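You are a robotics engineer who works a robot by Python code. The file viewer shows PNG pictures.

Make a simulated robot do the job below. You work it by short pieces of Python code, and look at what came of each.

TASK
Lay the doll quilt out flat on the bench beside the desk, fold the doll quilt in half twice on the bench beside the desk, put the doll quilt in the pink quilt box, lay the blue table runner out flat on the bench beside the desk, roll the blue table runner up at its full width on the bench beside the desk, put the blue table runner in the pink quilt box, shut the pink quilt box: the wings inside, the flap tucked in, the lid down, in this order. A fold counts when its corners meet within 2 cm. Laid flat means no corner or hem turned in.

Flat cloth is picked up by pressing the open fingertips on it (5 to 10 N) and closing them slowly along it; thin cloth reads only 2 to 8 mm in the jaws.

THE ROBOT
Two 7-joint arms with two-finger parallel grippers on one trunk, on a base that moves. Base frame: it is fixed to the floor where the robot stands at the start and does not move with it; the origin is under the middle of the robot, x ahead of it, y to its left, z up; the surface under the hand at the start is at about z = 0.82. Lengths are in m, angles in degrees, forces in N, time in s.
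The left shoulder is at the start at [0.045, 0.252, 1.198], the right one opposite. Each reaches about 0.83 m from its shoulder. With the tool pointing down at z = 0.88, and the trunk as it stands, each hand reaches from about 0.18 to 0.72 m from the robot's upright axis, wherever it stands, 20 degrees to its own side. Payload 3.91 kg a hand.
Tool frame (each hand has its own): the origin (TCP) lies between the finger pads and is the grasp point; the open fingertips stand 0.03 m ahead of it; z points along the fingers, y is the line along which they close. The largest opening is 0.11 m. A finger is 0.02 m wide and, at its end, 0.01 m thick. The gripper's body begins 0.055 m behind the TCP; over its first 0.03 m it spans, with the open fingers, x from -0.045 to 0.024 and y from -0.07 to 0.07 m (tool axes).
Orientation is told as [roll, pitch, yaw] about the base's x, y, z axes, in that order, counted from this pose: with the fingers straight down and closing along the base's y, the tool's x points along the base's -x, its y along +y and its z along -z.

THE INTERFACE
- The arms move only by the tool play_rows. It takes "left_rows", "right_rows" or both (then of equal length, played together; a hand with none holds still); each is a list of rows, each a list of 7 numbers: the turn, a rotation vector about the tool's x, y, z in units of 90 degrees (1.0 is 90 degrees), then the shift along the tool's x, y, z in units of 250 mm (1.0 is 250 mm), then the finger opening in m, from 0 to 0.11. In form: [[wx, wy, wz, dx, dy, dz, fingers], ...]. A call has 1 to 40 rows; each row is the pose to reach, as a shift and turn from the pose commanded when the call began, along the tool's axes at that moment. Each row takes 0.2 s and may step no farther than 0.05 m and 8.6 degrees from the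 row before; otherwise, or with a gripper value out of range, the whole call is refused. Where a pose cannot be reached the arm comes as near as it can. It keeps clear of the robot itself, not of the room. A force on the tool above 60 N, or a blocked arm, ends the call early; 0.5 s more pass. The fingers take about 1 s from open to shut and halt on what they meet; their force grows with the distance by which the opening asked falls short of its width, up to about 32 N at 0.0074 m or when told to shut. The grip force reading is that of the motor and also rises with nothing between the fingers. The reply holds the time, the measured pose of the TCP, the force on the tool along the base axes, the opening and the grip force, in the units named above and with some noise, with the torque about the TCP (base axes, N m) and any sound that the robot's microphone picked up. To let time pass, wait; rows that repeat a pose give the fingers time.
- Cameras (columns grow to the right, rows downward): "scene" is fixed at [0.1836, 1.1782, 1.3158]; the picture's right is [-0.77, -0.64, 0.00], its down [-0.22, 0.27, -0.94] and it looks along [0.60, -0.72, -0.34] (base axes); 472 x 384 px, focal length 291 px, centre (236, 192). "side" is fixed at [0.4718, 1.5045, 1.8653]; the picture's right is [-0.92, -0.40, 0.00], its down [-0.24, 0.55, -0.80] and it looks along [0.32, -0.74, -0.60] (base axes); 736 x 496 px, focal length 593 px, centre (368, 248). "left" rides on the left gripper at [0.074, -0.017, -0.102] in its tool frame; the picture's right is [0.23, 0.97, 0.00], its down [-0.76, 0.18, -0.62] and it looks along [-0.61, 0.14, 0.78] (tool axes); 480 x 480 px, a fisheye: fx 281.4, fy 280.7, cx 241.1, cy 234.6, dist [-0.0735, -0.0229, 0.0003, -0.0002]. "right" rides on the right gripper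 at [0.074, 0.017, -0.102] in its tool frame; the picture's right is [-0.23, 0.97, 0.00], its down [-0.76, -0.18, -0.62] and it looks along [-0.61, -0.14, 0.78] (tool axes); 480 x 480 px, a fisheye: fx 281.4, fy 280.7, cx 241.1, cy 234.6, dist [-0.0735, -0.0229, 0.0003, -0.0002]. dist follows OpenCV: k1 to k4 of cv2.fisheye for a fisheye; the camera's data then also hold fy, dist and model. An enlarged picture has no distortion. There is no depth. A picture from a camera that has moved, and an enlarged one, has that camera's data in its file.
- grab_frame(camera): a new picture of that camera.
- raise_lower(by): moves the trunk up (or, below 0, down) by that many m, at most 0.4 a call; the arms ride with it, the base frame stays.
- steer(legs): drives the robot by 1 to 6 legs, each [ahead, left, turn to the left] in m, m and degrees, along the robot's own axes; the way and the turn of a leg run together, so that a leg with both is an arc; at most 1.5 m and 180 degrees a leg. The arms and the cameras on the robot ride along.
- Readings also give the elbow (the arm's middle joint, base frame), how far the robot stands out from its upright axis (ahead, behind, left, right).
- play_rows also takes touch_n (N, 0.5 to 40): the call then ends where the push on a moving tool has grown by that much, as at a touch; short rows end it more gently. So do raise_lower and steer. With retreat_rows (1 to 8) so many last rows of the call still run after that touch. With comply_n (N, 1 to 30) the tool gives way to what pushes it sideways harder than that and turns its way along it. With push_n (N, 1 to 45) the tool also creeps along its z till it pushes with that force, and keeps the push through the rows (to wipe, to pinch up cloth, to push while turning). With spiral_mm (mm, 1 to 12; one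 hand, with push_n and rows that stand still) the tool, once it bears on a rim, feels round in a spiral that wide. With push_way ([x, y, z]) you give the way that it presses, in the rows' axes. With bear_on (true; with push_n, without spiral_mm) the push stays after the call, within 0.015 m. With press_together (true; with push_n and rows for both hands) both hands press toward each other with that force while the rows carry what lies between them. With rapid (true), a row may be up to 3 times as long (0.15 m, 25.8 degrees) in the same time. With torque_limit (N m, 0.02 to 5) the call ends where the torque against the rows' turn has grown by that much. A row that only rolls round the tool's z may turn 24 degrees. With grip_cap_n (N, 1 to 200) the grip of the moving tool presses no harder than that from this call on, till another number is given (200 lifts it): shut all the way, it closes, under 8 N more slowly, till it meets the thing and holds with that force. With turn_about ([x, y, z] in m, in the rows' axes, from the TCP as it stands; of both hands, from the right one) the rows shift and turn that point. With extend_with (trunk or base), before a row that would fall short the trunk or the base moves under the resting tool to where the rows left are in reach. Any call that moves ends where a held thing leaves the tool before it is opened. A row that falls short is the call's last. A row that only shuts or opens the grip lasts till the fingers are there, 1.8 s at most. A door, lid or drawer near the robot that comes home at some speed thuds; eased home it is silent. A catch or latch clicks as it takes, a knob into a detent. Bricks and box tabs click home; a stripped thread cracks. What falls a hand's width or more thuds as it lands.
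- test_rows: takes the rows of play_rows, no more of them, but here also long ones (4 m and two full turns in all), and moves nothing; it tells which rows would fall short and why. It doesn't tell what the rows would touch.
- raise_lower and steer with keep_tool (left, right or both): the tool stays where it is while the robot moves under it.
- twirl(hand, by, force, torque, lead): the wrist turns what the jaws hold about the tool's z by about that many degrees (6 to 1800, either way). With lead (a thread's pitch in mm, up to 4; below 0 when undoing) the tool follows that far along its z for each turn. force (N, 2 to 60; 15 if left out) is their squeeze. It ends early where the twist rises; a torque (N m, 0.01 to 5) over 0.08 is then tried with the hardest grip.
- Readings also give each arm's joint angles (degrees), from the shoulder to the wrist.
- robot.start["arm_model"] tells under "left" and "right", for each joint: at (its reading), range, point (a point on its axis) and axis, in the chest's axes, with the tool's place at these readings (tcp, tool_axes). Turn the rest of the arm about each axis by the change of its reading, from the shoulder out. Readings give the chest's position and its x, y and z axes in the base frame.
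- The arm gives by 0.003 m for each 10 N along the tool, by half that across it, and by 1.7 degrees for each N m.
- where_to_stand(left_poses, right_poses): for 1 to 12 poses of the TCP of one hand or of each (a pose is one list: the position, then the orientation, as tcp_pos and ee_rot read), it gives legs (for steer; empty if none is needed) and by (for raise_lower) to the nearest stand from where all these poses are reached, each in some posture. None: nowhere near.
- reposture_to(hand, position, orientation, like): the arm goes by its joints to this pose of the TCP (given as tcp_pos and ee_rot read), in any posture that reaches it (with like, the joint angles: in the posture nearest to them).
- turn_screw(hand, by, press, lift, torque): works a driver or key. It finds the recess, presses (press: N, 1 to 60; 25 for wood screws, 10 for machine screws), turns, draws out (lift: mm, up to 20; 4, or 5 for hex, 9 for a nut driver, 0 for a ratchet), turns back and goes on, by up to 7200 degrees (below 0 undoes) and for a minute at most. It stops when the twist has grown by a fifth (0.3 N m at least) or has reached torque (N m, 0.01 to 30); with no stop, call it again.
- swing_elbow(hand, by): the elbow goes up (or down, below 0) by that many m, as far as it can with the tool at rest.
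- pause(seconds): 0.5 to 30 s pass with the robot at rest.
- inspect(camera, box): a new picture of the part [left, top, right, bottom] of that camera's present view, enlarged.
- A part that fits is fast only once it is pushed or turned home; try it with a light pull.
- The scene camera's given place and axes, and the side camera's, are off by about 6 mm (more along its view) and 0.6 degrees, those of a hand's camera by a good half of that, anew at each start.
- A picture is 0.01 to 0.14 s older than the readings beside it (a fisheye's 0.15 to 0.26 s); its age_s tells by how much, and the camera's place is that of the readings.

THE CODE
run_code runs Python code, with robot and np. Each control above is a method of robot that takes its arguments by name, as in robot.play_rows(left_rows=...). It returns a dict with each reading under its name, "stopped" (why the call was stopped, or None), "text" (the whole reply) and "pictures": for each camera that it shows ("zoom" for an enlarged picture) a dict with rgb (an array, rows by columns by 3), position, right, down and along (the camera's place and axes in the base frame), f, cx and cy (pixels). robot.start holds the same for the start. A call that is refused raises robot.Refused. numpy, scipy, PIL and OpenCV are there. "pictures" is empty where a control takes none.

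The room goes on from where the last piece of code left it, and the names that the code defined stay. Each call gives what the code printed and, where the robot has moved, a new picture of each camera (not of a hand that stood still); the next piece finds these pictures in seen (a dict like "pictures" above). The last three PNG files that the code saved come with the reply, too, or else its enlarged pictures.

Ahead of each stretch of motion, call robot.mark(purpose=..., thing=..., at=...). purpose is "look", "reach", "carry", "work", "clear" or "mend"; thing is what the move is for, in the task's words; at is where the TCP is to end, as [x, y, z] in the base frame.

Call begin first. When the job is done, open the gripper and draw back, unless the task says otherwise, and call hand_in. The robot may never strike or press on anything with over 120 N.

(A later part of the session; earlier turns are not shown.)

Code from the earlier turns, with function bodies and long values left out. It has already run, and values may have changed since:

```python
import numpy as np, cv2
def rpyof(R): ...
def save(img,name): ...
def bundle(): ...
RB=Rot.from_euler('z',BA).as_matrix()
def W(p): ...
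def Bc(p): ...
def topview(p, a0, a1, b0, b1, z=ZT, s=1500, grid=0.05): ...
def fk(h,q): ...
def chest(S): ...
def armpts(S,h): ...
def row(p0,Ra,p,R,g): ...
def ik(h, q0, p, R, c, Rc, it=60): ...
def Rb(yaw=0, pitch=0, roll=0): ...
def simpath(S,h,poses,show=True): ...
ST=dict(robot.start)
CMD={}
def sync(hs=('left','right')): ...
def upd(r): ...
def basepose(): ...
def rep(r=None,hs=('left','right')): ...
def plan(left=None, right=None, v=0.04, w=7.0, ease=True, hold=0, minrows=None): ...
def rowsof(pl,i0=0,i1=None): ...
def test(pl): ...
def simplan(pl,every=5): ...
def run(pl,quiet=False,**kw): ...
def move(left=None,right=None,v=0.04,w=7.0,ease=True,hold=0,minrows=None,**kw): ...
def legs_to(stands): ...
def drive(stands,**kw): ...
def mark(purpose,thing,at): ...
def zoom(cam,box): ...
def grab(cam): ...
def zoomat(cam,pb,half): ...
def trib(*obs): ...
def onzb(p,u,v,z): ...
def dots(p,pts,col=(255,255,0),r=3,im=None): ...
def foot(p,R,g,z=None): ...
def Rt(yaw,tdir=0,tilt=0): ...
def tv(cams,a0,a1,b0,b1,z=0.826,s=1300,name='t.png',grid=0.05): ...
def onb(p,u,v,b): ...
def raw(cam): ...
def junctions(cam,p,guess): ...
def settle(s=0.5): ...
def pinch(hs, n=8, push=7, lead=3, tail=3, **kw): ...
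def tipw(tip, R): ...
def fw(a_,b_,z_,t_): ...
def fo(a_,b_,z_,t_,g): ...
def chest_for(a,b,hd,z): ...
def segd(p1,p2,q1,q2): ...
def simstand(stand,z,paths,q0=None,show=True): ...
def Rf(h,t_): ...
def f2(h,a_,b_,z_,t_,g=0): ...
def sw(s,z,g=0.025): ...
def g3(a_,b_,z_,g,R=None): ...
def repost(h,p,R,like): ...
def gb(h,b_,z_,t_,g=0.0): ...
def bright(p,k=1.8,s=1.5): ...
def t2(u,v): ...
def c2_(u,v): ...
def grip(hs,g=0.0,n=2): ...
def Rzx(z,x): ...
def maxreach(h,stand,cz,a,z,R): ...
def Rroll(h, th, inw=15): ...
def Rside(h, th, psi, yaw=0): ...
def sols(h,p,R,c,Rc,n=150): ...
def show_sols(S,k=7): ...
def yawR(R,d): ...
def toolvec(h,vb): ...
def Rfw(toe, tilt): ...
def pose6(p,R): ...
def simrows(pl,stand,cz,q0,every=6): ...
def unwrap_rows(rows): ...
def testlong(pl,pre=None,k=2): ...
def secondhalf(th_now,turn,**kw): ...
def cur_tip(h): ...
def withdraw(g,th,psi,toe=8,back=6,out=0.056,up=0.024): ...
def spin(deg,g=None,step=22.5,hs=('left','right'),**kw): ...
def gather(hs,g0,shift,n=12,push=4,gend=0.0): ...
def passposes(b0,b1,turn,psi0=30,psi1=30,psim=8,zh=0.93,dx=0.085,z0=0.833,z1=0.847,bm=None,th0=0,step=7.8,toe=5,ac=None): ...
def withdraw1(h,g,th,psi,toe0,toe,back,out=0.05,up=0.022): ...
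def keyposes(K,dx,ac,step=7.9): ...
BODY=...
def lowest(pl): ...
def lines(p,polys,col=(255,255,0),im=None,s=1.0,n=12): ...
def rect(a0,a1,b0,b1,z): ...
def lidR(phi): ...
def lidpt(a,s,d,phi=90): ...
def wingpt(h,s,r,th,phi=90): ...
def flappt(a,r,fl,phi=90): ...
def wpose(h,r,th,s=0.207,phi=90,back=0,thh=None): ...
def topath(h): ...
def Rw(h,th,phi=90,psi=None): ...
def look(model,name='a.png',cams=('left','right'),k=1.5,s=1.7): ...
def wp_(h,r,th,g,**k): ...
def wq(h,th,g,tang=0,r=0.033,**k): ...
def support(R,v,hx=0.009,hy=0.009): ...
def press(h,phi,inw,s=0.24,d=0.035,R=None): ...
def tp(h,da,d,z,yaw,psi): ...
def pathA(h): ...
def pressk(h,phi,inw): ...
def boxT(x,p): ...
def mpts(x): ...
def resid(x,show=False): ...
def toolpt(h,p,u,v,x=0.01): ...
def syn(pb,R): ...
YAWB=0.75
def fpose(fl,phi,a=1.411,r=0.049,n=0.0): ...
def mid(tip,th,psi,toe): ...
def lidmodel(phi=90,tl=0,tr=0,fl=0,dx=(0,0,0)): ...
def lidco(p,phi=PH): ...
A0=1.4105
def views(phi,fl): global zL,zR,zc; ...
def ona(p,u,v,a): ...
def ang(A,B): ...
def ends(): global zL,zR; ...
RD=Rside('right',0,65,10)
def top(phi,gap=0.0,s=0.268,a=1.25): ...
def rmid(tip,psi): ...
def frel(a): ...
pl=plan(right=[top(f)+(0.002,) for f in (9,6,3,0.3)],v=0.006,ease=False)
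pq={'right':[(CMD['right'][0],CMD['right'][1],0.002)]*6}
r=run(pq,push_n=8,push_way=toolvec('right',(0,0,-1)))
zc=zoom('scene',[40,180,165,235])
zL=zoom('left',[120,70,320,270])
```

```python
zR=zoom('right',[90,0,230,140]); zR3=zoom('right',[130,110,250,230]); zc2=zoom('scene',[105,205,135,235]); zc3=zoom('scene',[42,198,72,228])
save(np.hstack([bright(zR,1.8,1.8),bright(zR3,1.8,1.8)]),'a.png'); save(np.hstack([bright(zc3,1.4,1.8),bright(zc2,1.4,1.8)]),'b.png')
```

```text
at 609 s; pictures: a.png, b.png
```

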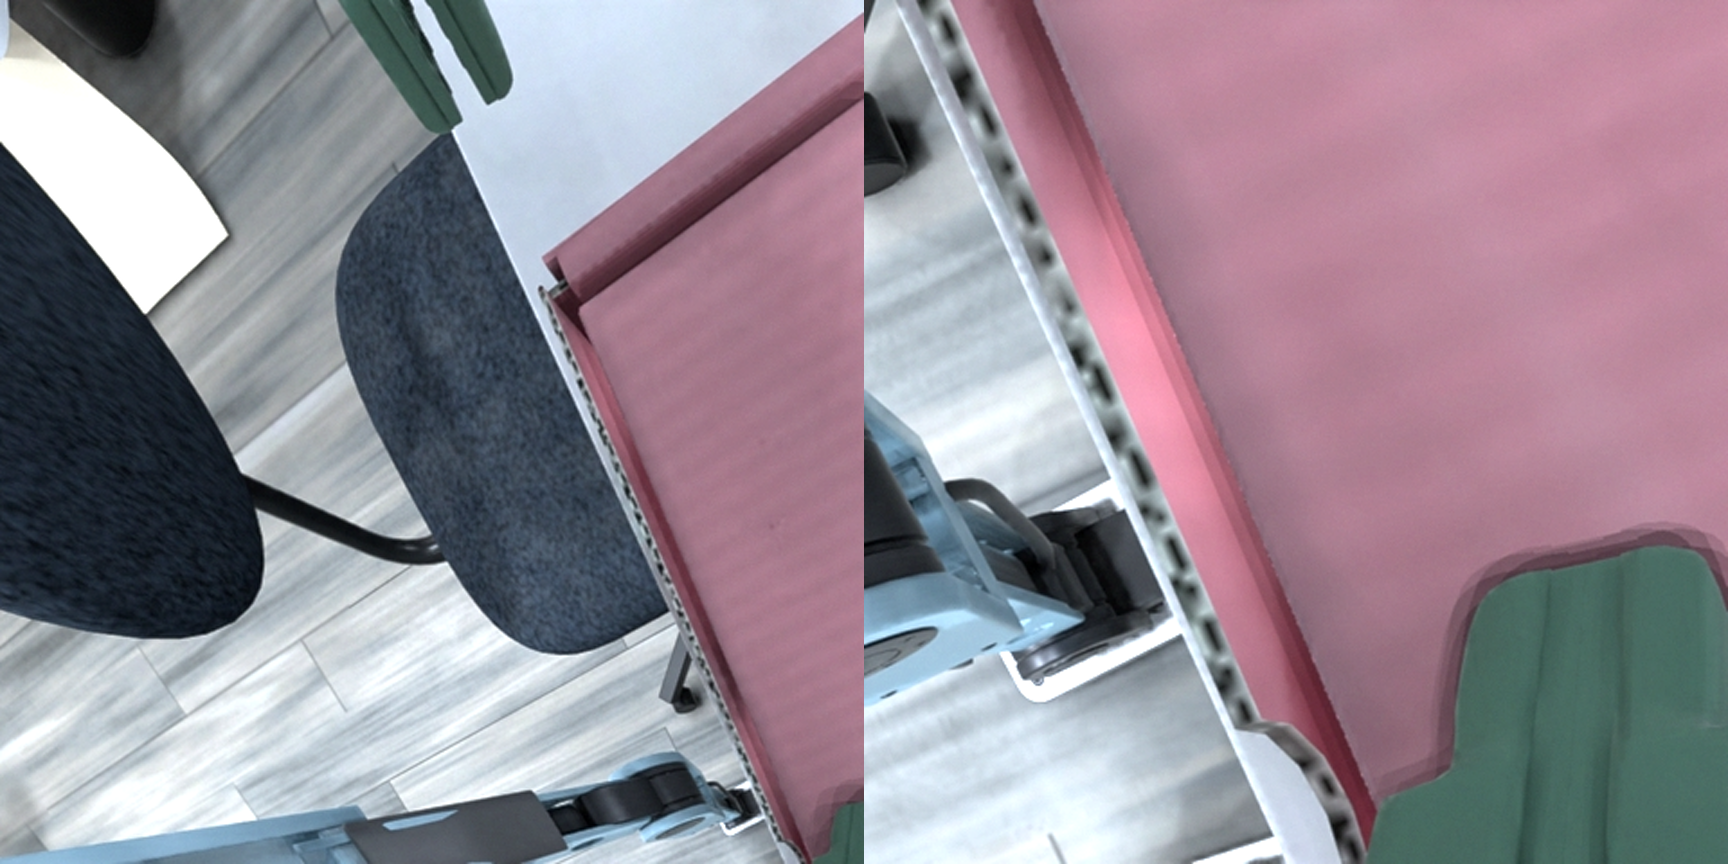

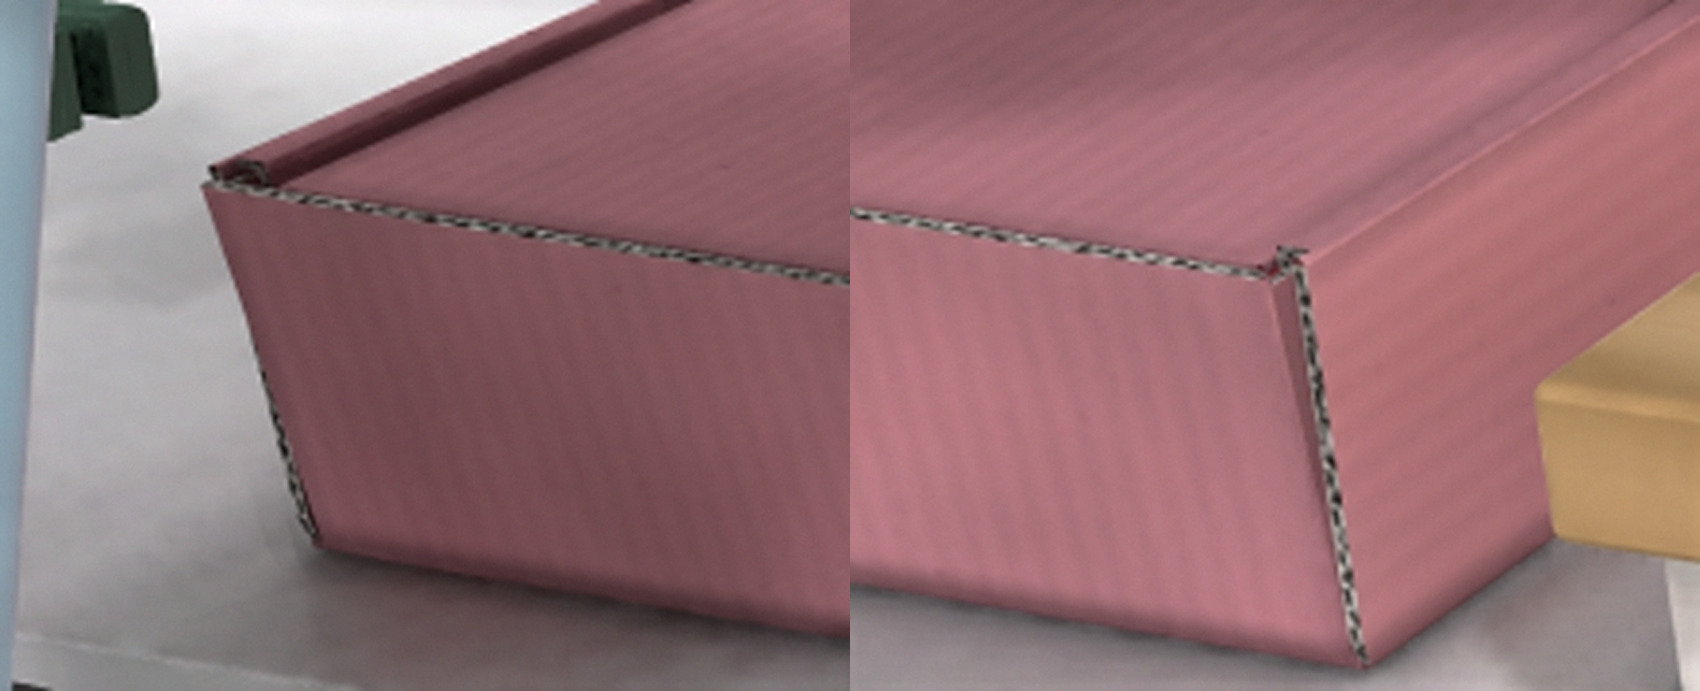

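```python
k=1.8
print('wall inner',onzb(zR3,(1125-864)/k,400/k,0.8223),onzb(zR3,(1235-864)/k,660/k,0.8223),'outer',onzb(zR3,(1098-864)/k,410/k,0.8223))
print('lid edge',onzb(zR3,(1195-864)/k,378/k,0.8175),onzb(zR3,(1300-864)/k,630/k,0.8175))
print('side wall end',onzb(zR,543/k,260/k,0.8223),onzb(zR,569/k,283/k,0.8223),'front wall end',onzb(zR,540/k,289/k,0.8223),'lid corner',onzb(zR,579/k,308/k,0.8175))
```

```text
wall inner [ 1.2958 -0.0244  0.8223] [ 1.2715 -0.0237  0.8223] outer [ 1.296  -0.0218  0.8223]
lid edge [ 1.296  -0.0296  0.8175] [ 1.2718 -0.029   0.8175]
side wall end [ 1.4467 -0.0302  0.8223] [ 1.4387 -0.0346  0.8223] front wall end [ 1.4418 -0.0256  0.8223] lid corner [ 1.4378 -0.0329  0.8175]
at 609 s; pictures: none, as the robot has not moved
```

```python
RF=Rside('left',0,18,38)
def front(b,a=1.365,z=0.812):
    return tipw(np.array([a,b,z])-support(RF,(0,-1,0)),RF),RF
lp=[mid((1.462,-0.002,0.826),0,8,16)+(0.002,),mid((1.405,0.012,0.81),0,15,32)+(0.002,),front(-0.014)+(0.002,)]
simstand(basepose(),1.21,{'left':[x[:2] for x in lp]+[front(-0.03)]})
pl=plan(left=lp,v=[0.025,0.025,0.02],w=7)
print('body min b while a<1.45:',min([x[1] for p,R,g in pl['left'] for x in Bc(p+BODY@R.T) if x[0]<1.455 and x[2]<0.83]+[9]), lowest(pl))
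ok=test(plan(left=lp+[front(-0.03)+(0.002,)]))
if ok:
    mark('work','lid of the pink quilt box',Bc(CMD['right'][0]))
    r=run({'right':[(CMD['right'][0],CMD['right'][1],0.002)]*3},push_n=8,push_way=toolvec('right',(0,0,-1)),bear_on=True)
    mark('work','front wall of the pink quilt box',front(-0.029)[0])
    r=run(pl,quiet=True)
    if not r['stopped']:
        r=run(plan(left=[front(-0.0295)+(0.002,)],v=0.004,ease=False),touch_n=6); rep(r,['right'])
    zR=zoom('right',[90,0,230,140]); zR3=zoom('right',[130,110,250,230])
    save(np.hstack([bright(zR,1.8,1.8),bright(zR3,1.8,1.8)]),'a.png')
    zc=zoom('scene',[40,180,165,235]); save(bright(zc,1.3,2.8),'b.png')
```

```text
left [1.491 0.006 0.83 ] q [  22   68  -56  106   -6   40 -141] err 0.000 0.0 elb [1.82 0.24 1.06] wr [1.67 0.06 0.86]
  left [1.43  0.027 0.818] q [   4   59  -43  120    3   10 -157] err 0.000 0.0 elb [1.79 0.3  1.02] wr [1.59 0.12 0.87]
  left [1.384 0.012 0.813] q [   4   49  -43  122    1   -4 -159] err 0.000 0.0 elb [1.75 0.31 0.97] wr [1.53 0.12 0.87]
  left [ 1.384 -0.004  0.813] q [   8   49  -45  121    3   -5 -158] err 0.000 0.0 elb [1.76 0.29 0.97] wr [1.53 0.11 0.87]
body min b while a<1.45: 0.10829629482737048 {'left': np.float64(0.7838)}
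9 rows: every row is in reach
  >> right joints allow a turn about the tool's z of [220.0, -240.0]
  >> stops so far 1
t 610.2 base [  1.265   0.309 -90.058] chest [1.2637, 1.0345, 1.2103] out [0.418, 0.28, 0.599, 0.461]
  right p [ 1.2466 -0.0565  0.8475] z [ 0.42 -0.08 -0.9 ] y [-0.18 -0.98  0.  ] F [-1.1 -0.2  8.2] w 0.0 gf 22.8 elb [ 0.87 -0.02  1.09] q [  88   30 -101  116 -122   54   12]
   (3 rows, wall 3s)
  >> left joints allow a turn about the tool's z of [100.0, -360.0]
  >> stops so far 1
t 613.9 base [  1.265   0.309 -90.058] chest [1.2638, 1.0347, 1.2098] out [0.418, 0.28, 0.571, 0.461]
  left p [ 1.3841 -0.0009  0.8122] z [-0.75 -0.58 -0.3 ] y [-0.61  0.79 -0.01] F [1.2 3.1 0.8] w 0.0002 gf 23.9 elb [1.76 0.29 0.98] q [   7   50  -45  121   -7   -4 -150]
   (4 rows, wall 4s)
  >> left joints allow a turn about the tool's z of [100.0, -360.0]
  >> stops so far 1
t 613.9 base [  1.265   0.309 -90.058] chest [1.2638, 1.0347, 1.2098] out [0.418, 0.28, 0.571, 0.461]
  right p [ 1.2466 -0.0564  0.8476] z [ 0.42 -0.08 -0.9 ] y [-0.18 -0.98  0.  ] F [-1.1  0.2  7.3] w 0.0 gf 22.0 elb [ 0.87 -0.01  1.09] q [  88   30 -101  116 -122   54   12]
at 614 s; pictures: scene, left, side, a.png, b.png
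```

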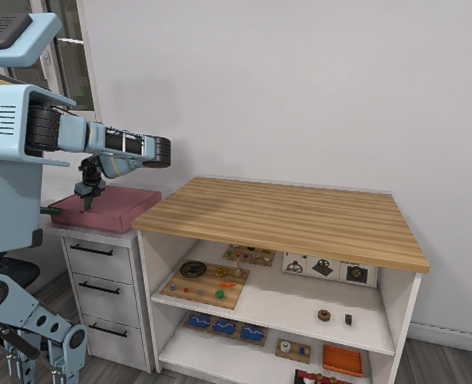

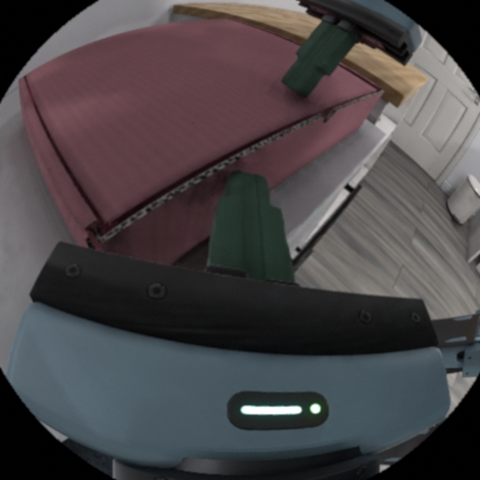

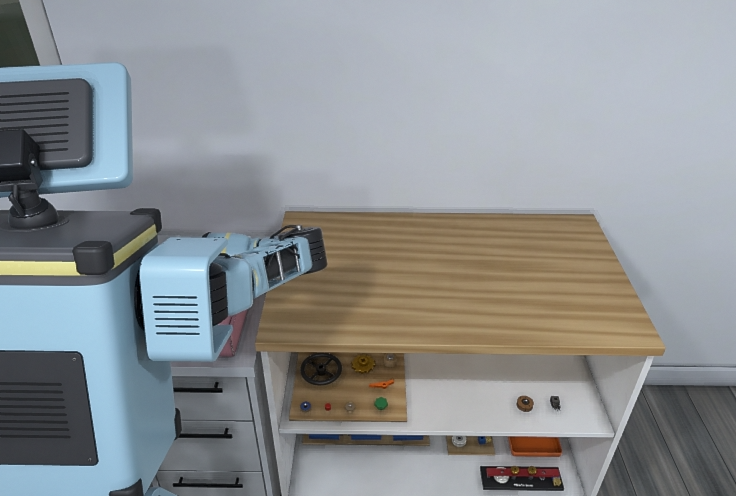

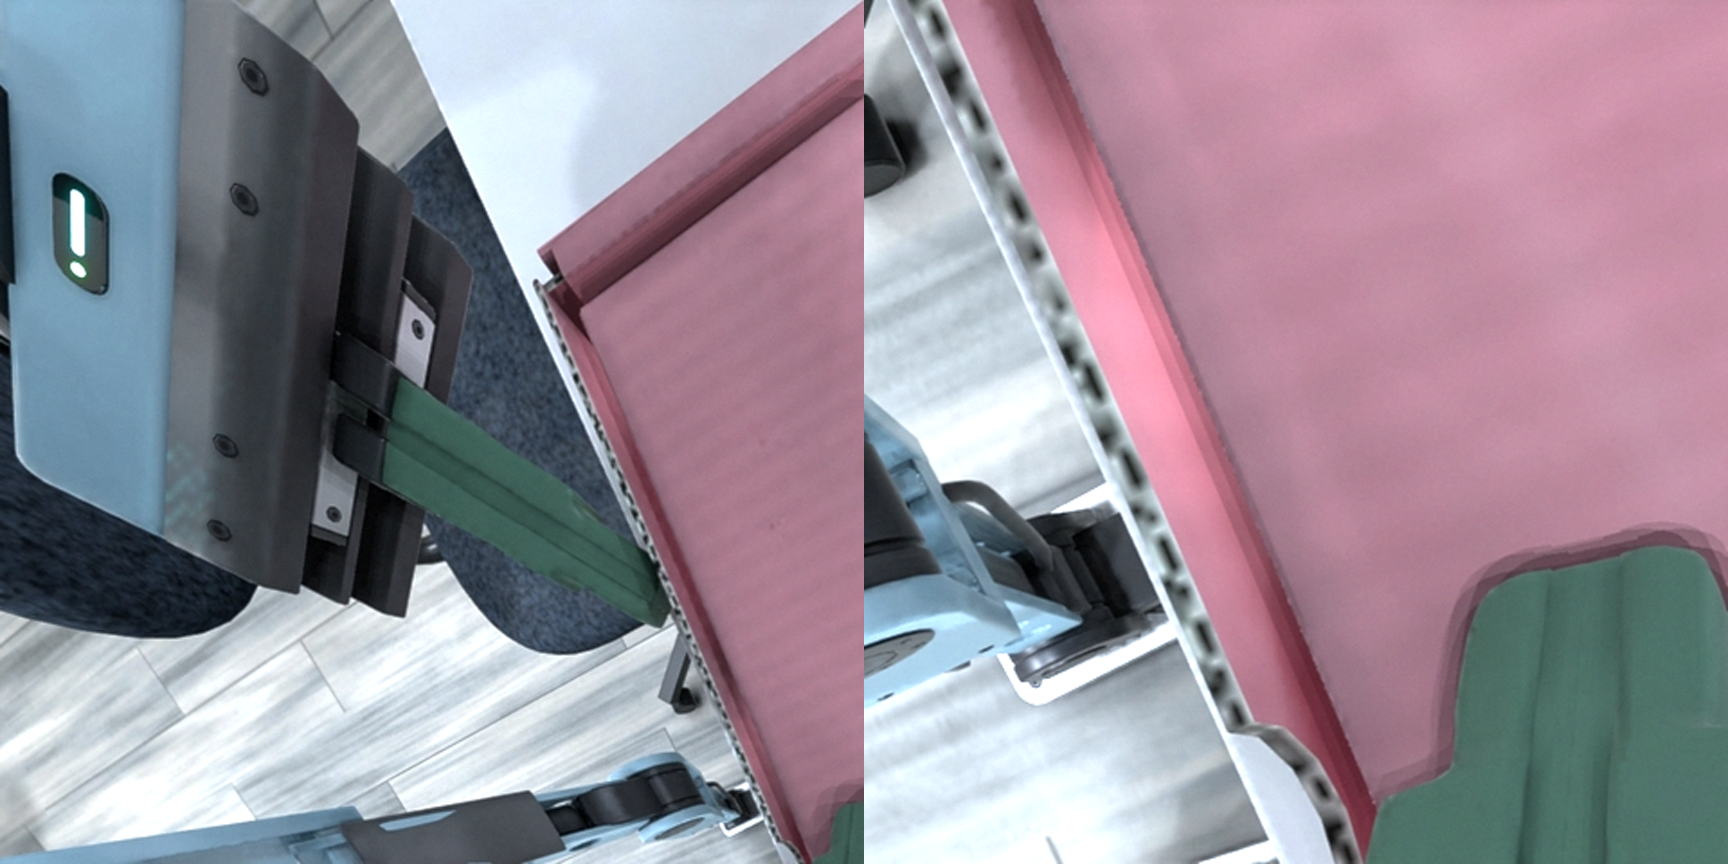

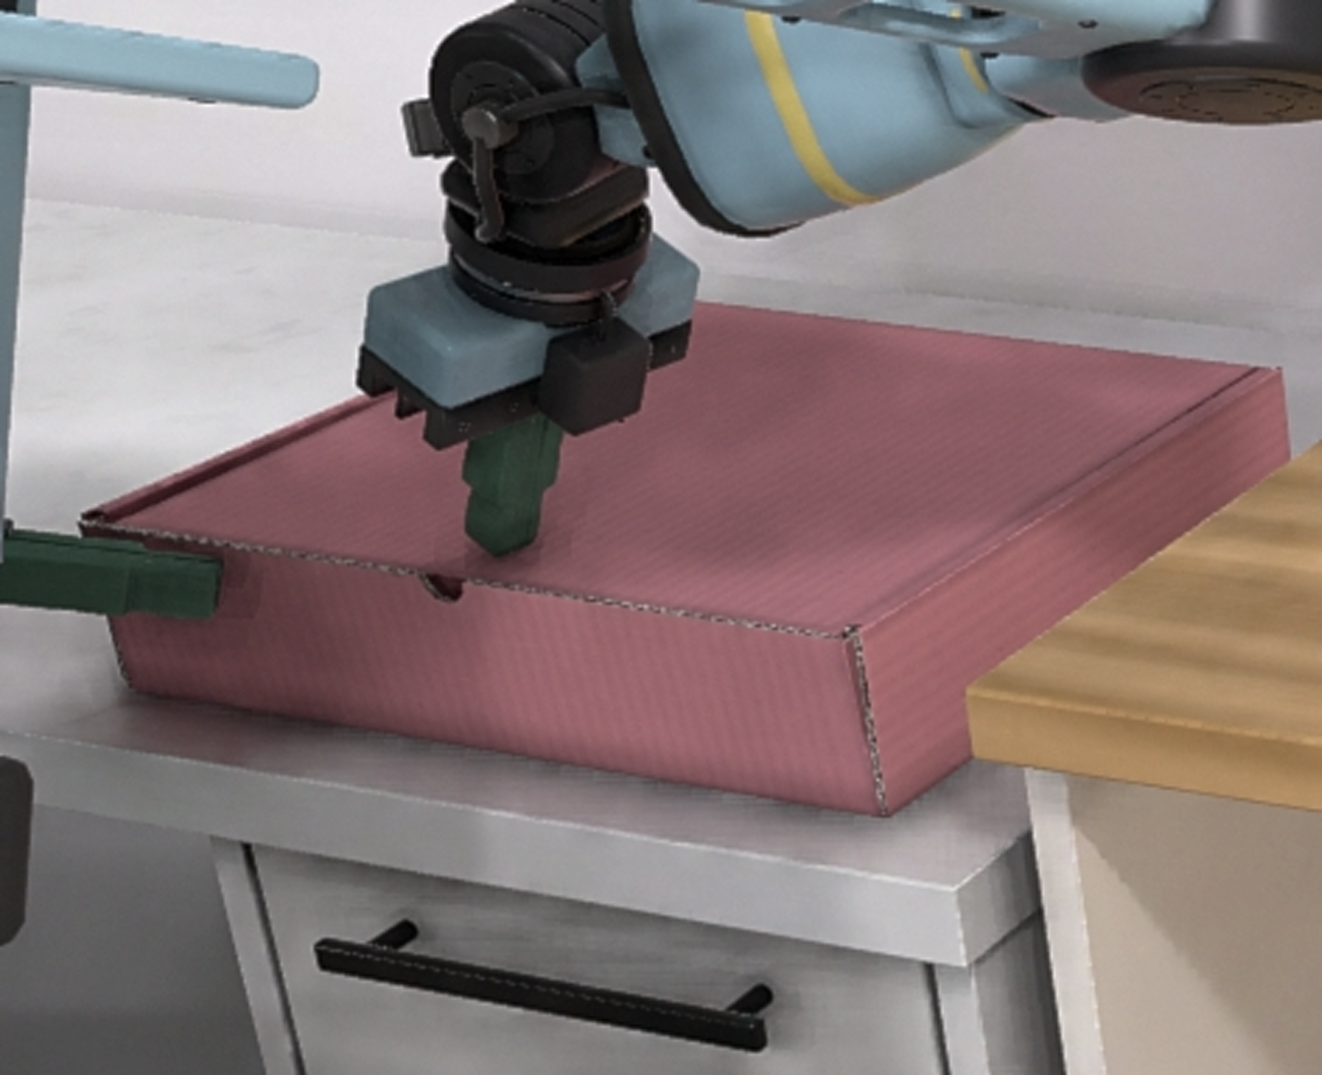

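```python
p0=Bc(CMD['left'][0])
r=run(plan(left=[(p0+[0,-0.006,0],RF,0.002)],v=0.0015,ease=False),touch_n=5); rep(r,['right'])
zR=zoom('right',[90,0,230,140]); zR3=zoom('right',[130,110,250,230])
save(np.hstack([bright(zR,1.8,1.8),bright(zR3,1.8,1.8)]),'a.png')
```

```text
>> left joints allow a turn about the tool's z of [100.0, -360.0]
  >> stops so far 1
t 615.3 base [  1.265   0.309 -90.058] chest [1.2637, 1.0348, 1.2098] out [0.419, 0.28, 0.571, 0.462]
  left p [ 1.385  -0.0062  0.812 ] z [-0.75 -0.59 -0.31] y [-0.61  0.79 -0.  ] F [-0.3  4.8  2.9] w 0.0002 gf 24.1 elb [1.76 0.28 0.97] q [   9   50  -46  121   -6   -4 -149]
   (5 rows, wall 11s)
  >> left joints allow a turn about the tool's z of [100.0, -360.0]
  >> stops so far 1
t 615.3 base [  1.265   0.309 -90.058] chest [1.2637, 1.0348, 1.2098] out [0.419, 0.28, 0.571, 0.462]
  right p [ 1.2466 -0.0594  0.8482] z [ 0.42 -0.08 -0.9 ] y [-0.18 -0.98  0.  ] F [ 0.1 -0.3  5.7] w 0.0 gf 23.0 elb [ 0.87 -0.01  1.09] q [  88   30 -101  116 -122   54   12]
at 615 s; pictures: scene, left, side, a.png
```

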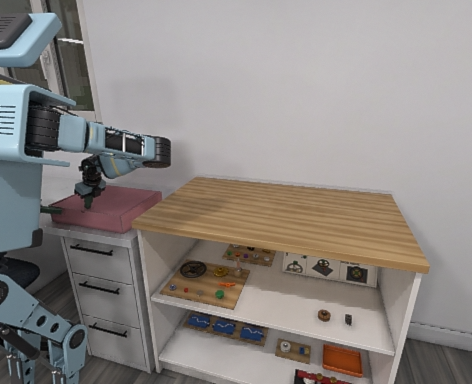

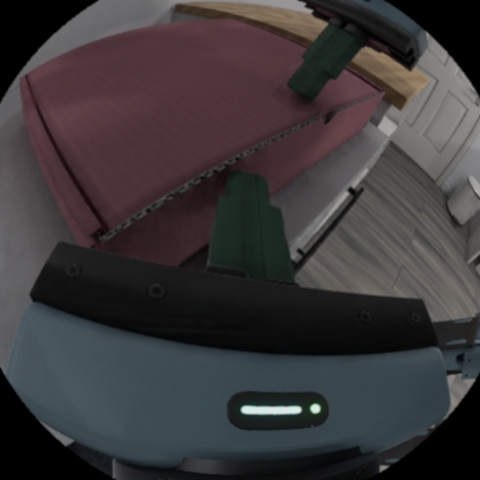

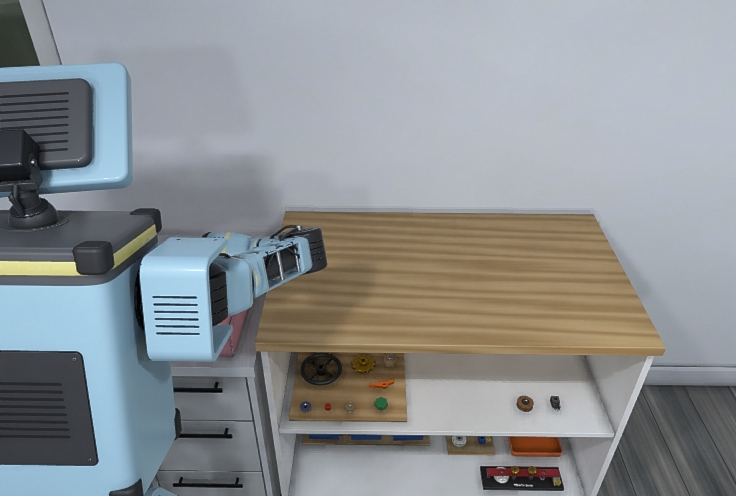

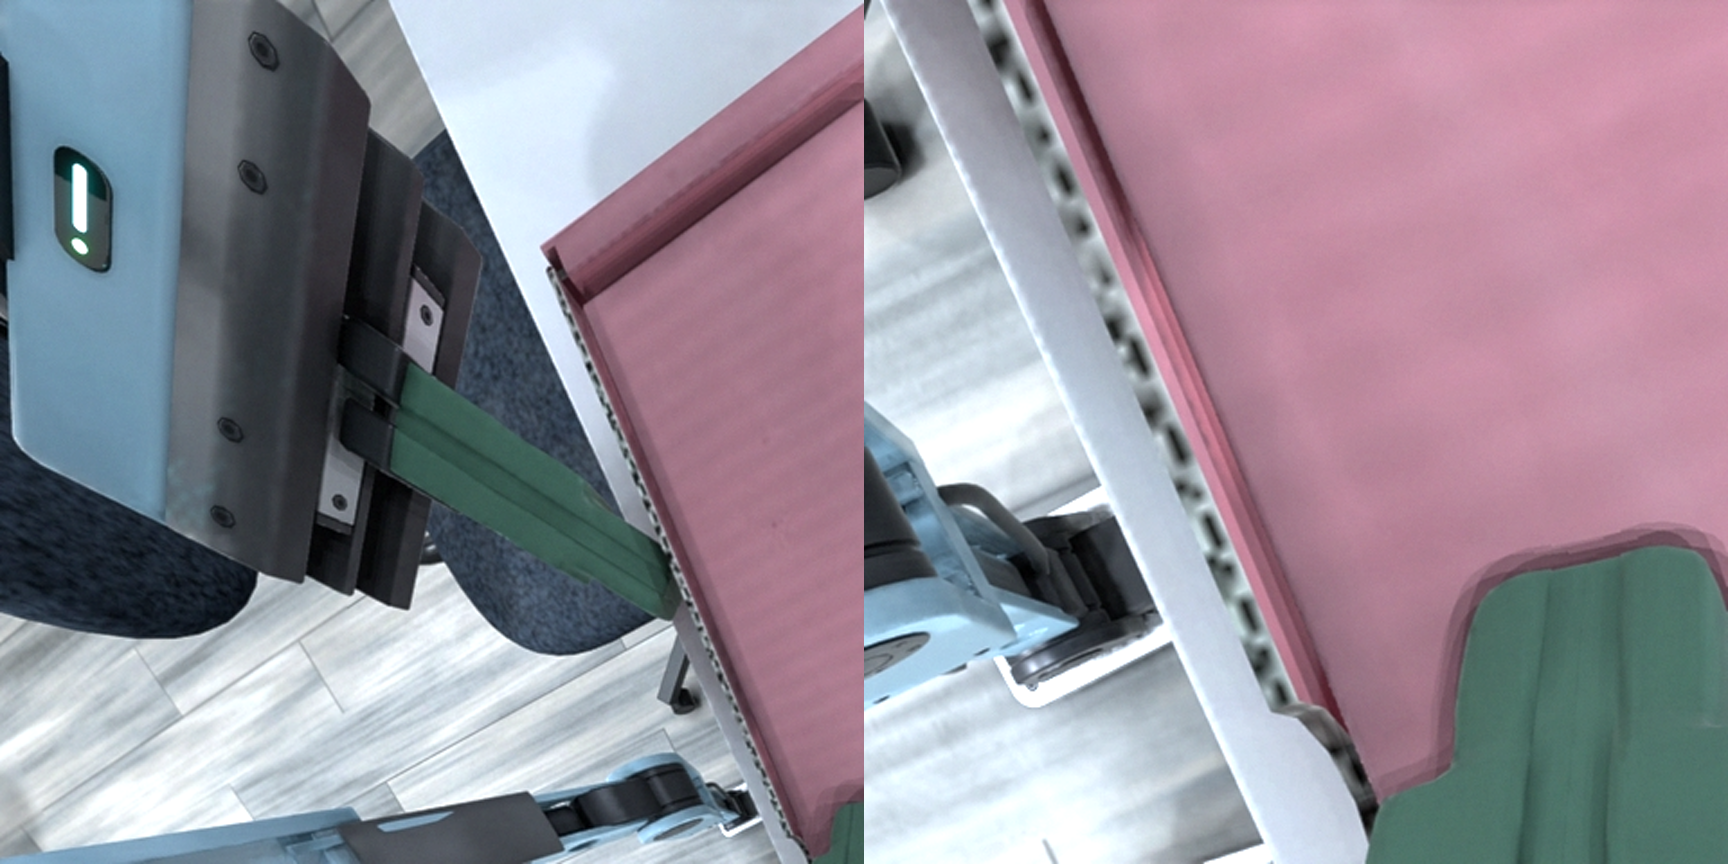

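```python
sync()
pL=Bc(CMD['left'][0]); pR=Bc(CMD['right'][0])
RL2=Rside('left',0,35,38); RR2=Rside('right',0,55,22)
wl=[(pL+[0.008,0.014,0.002],RF,0.002),(pL+[0.05,0.026,0.04],Rside('left',0,24,36),0.04),(tipw((1.47,-0.02,0.97),RL2),RL2,0.11)]
wr=[(pR+[0,0,0.012],RD,0.002),(pR+[-0.025,0.002,0.06],Rside('right',0,62,14),0.04),(tipw((1.10,-0.04,0.99),RR2),RR2,0.11)]
pl=plan(left=wl,right=wr,v=[0.008,0.025,0.035],w=6)
if test(pl):
    mark('clear','pink quilt box',wr[-1][0])
    r=run(pl)
    zc=zoom('scene',[40,180,165,235]); save(bright(zc,1.3,2.8),'b.png')
```

```text
12 rows: left hand would fall short: row 10, 11, 12 (row 10: joint 4 at its end (1 is at the shoulder); short by 0.029 m and 2.0 degrees; the last pose is in reach with the trunk moved by 0.05 m; with extend_with the robot looks for a place from which the rows are in reach)
at 616 s; pictures: scene, side
```

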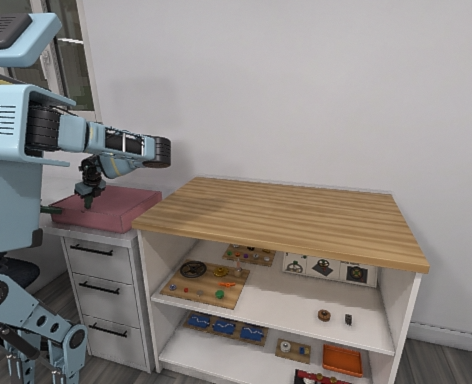

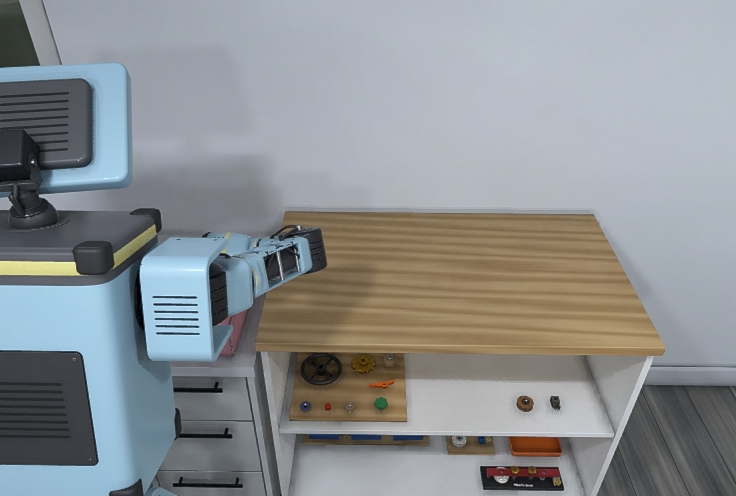

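```python
RL2=Rside('left',0,28,20)
wl=[(pL+[0.008,0.014,0.002],RF,0.002),(pL+[0.06,0.022,0.04],Rside('left',0,22,30),0.04),(tipw((1.52,-0.04,0.95),RL2),RL2,0.11)]
pl=plan(left=wl,right=wr,v=[0.008,0.025,0.035],w=6)
if test(pl):
    mark('clear','pink quilt box',wr[-1][0])
    r=run(pl)
    zc=zoom('scene',[40,180,165,235]); save(bright(zc,1.3,2.8),'b.png')
```

```text
12 rows: every row is in reach
  >> left joints allow a turn about the tool's z of [70.0, -350.0]
  >> right joints allow a turn about the tool's z of [160.0, -170.0]
  >> stops so far 1
t 618.4 base [  1.265   0.309 -90.058] chest [1.2639, 1.0344, 1.2107] out [0.411, 0.28, 0.654, 0.62]
  left p [ 1.5454 -0.0333  0.9653] z [-0.83 -0.3  -0.47] y [-0.34  0.94  0.  ] F [ 0.5 -0.5 -0.7] w 0.11 gf 0.1 elb [1.85 0.25 1.21] q [ 52  94 -66 127 -27  27 -96]
  right p [ 1.0858 -0.0312  1.0139] z [ 0.53 -0.21 -0.82] y [-0.37 -0.93  0.  ] F [ 0.4  0.5 -0.5] w 0.1101 gf 0.0 elb [0.7  0.14 1.19] q [ 100   72  -89  143 -100   53    4]
   (12 rows, wall 7s)
at 618 s; pictures: scene, right, left, side, b.png
```

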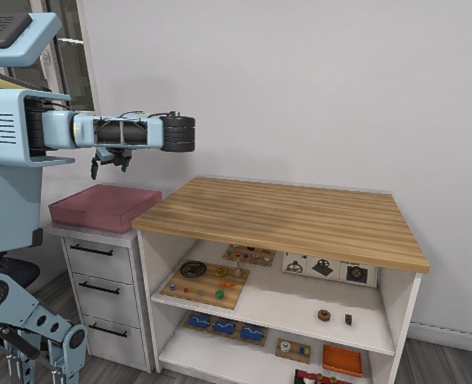

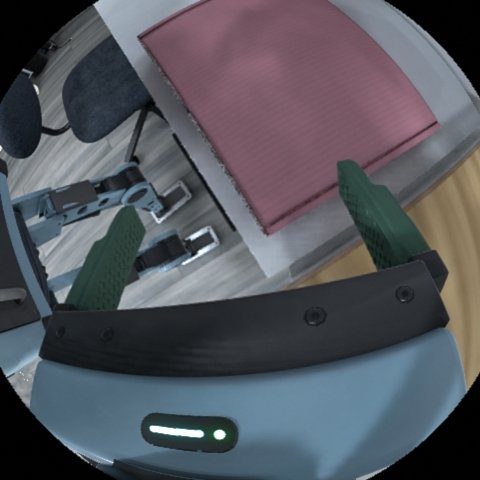

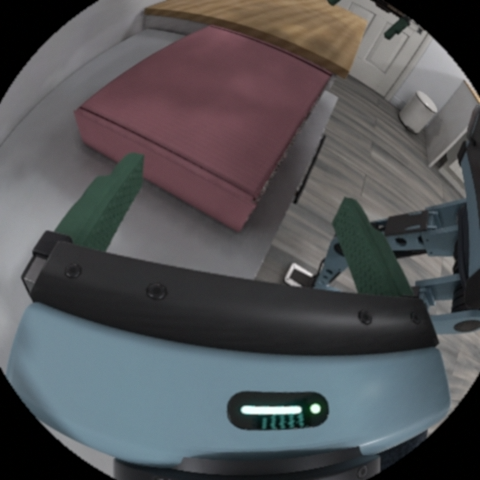

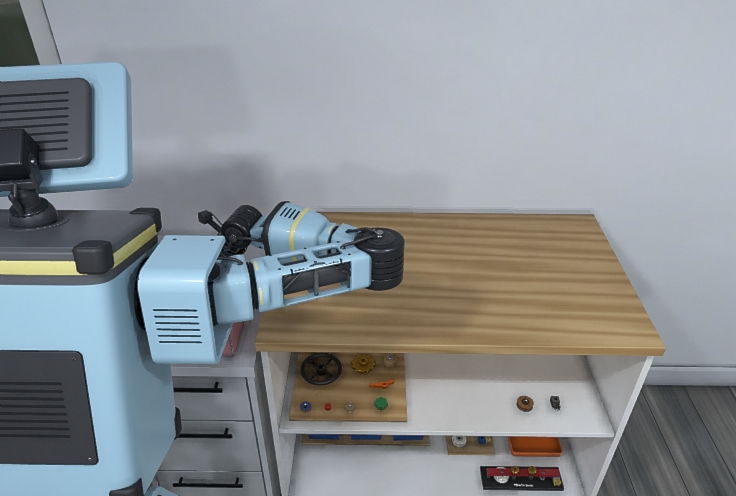

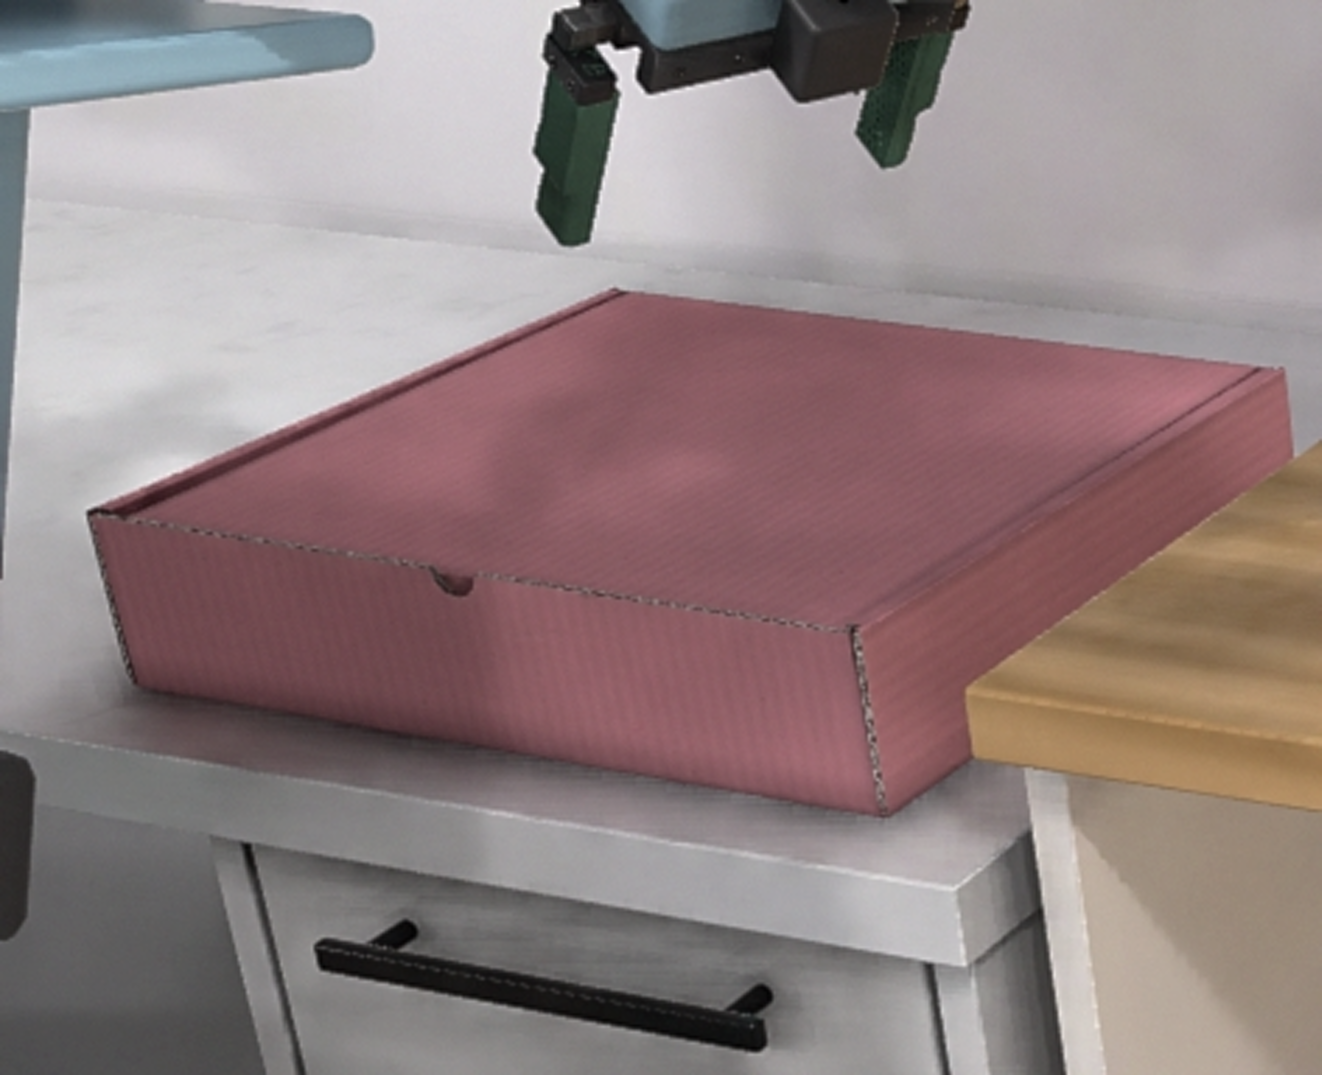

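```python
z0=zoom('scene',[40,180,165,235])
r=robot.pause(seconds=6); upd(r)
z1=zoom('scene',[40,180,165,235])
d=np.abs(cv2.GaussianBlur(z0['rgb'].astype(float),(0,0),1.2)-cv2.GaussianBlur(z1['rgb'].astype(float),(0,0),1.2)).max(2)
print('max diff',d.max().round(1),'mean',d.mean().round(2)); print(r['text'][-300:])
save(np.hstack([bright(z0,1.3,1.8),bright(z1,1.3,1.8)]),'a.png')
s0=robot.start['pictures']
save(np.hstack([s0['side']['rgb'],grab('side')['rgb']]),'b.png')
save(cv2.resize(np.hstack([s0['scene']['rgb'],grab('scene')['rgb']]),None,fx=1.7,fy=1.7,interpolation=cv2.INTER_CUBIC),'c.png')
for nm,(u,v) in dict(FL=(88,513),FR=(860,629),BR=(1284,368),BL=(612,289)).items(): print(nm,onzb(z1,u/2.8,v/2.8,0.8223))
```

```text
max diff 12.9 mean 0.57
[0.8059, 0.682, 1.1866]
trunk travel left (down, up): [-0.46, 0.054]
robot x, y, heading: [1.2556, 1.0592, -67.1]
stands out: [0.411, 0.28, 0.654, 0.62]
chest position: [1.2637, 1.0349, 1.2111]
chest axes: [[0.3667, -0.8722, -0.3238], [0.9218, 0.3876, 0.0], [0.1255, -0.2985, 0.9461]]
stops so far: 1
FL [ 1.4428 -0.0348  0.8223]
FR [ 1.0661 -0.0292  0.8223]
BR [ 1.0585 -0.3221  0.8223]
BL [ 1.4376 -0.3291  0.8223]
at 624 s; pictures: scene, side, a.png, b.png, c.png
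```

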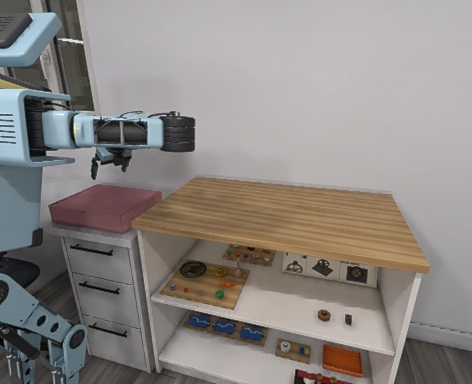

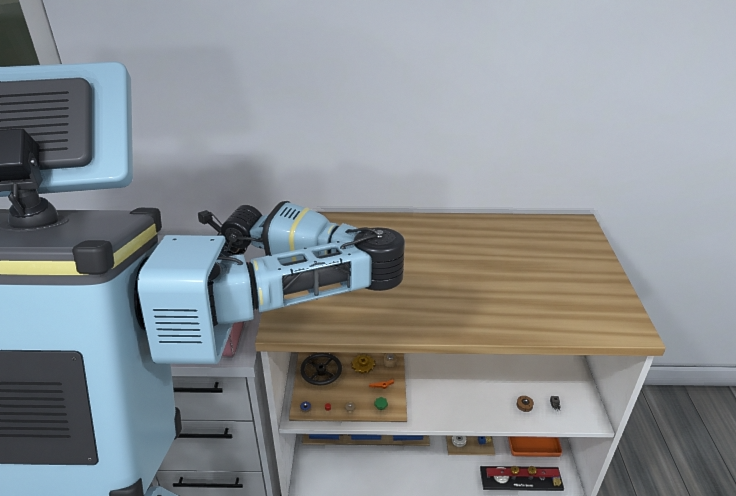

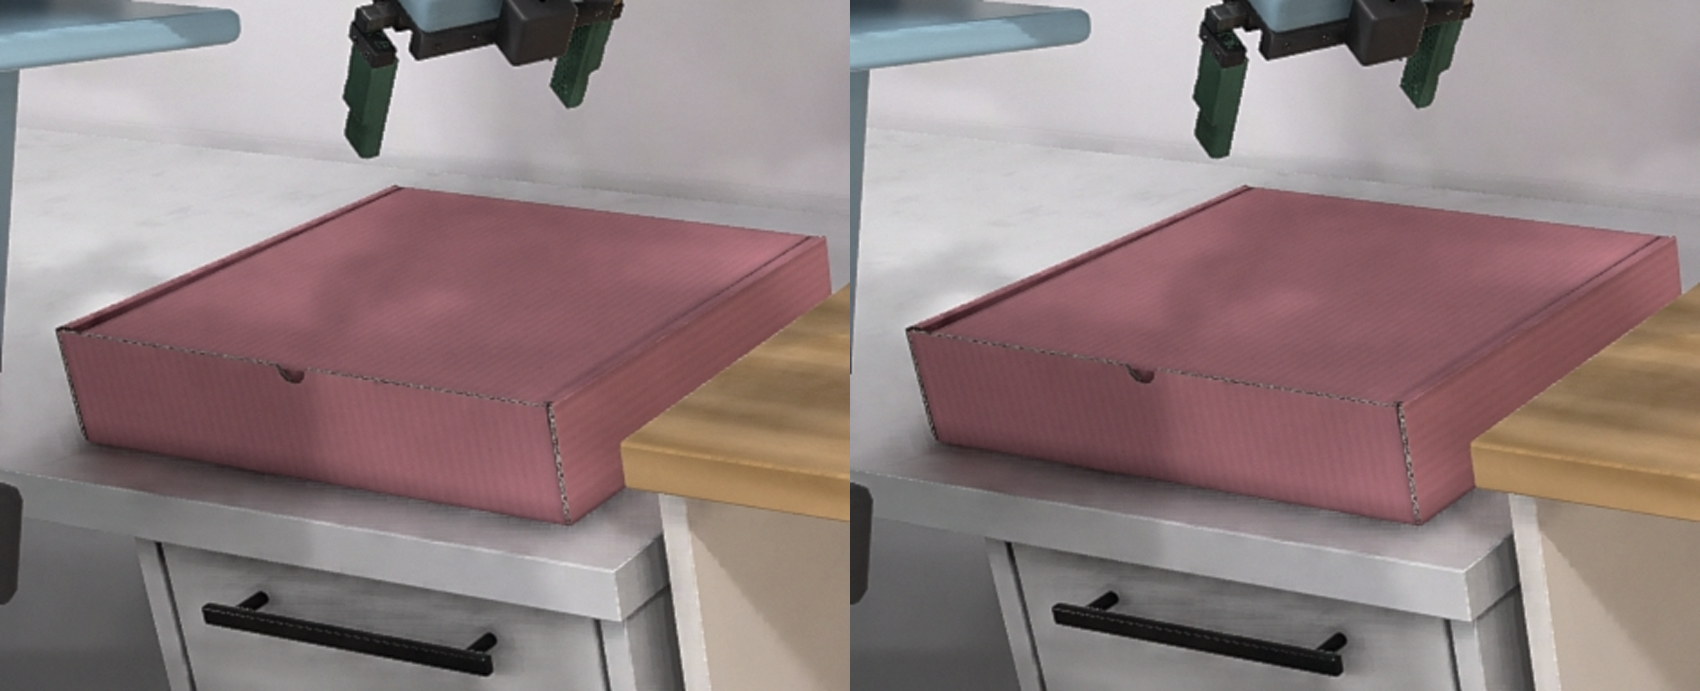

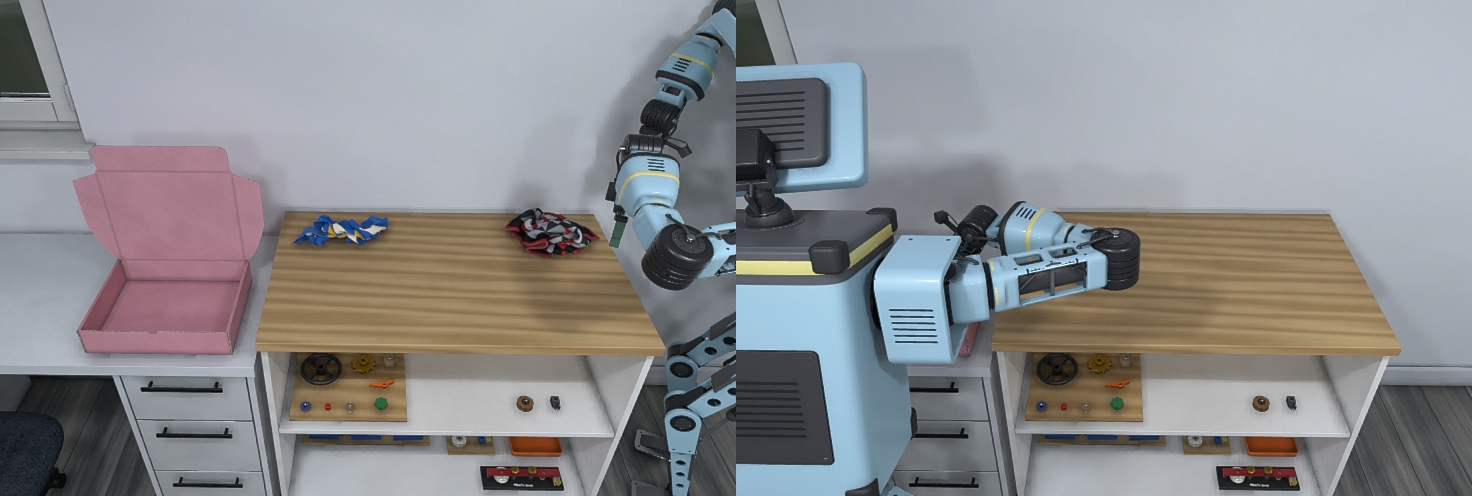

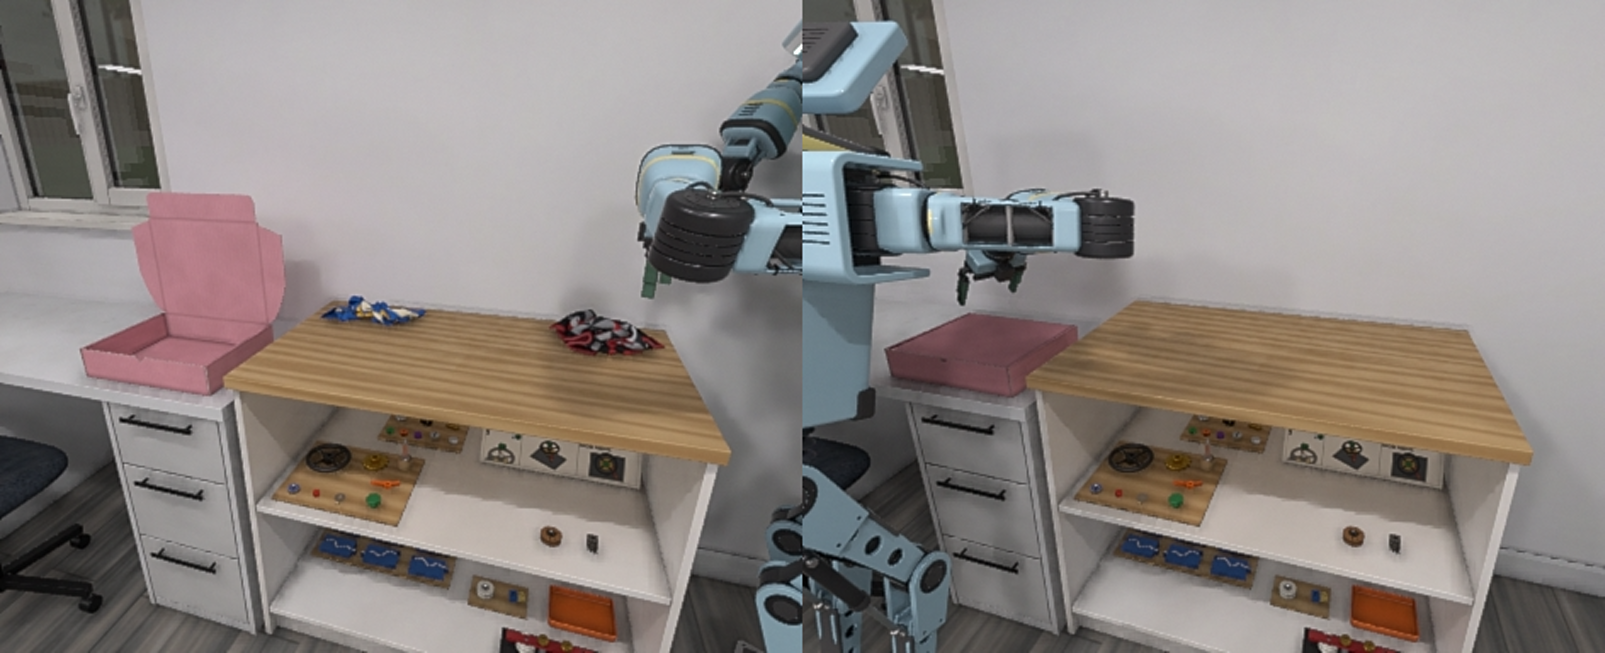

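Request:
hand_in()

```text
Handed in.
```

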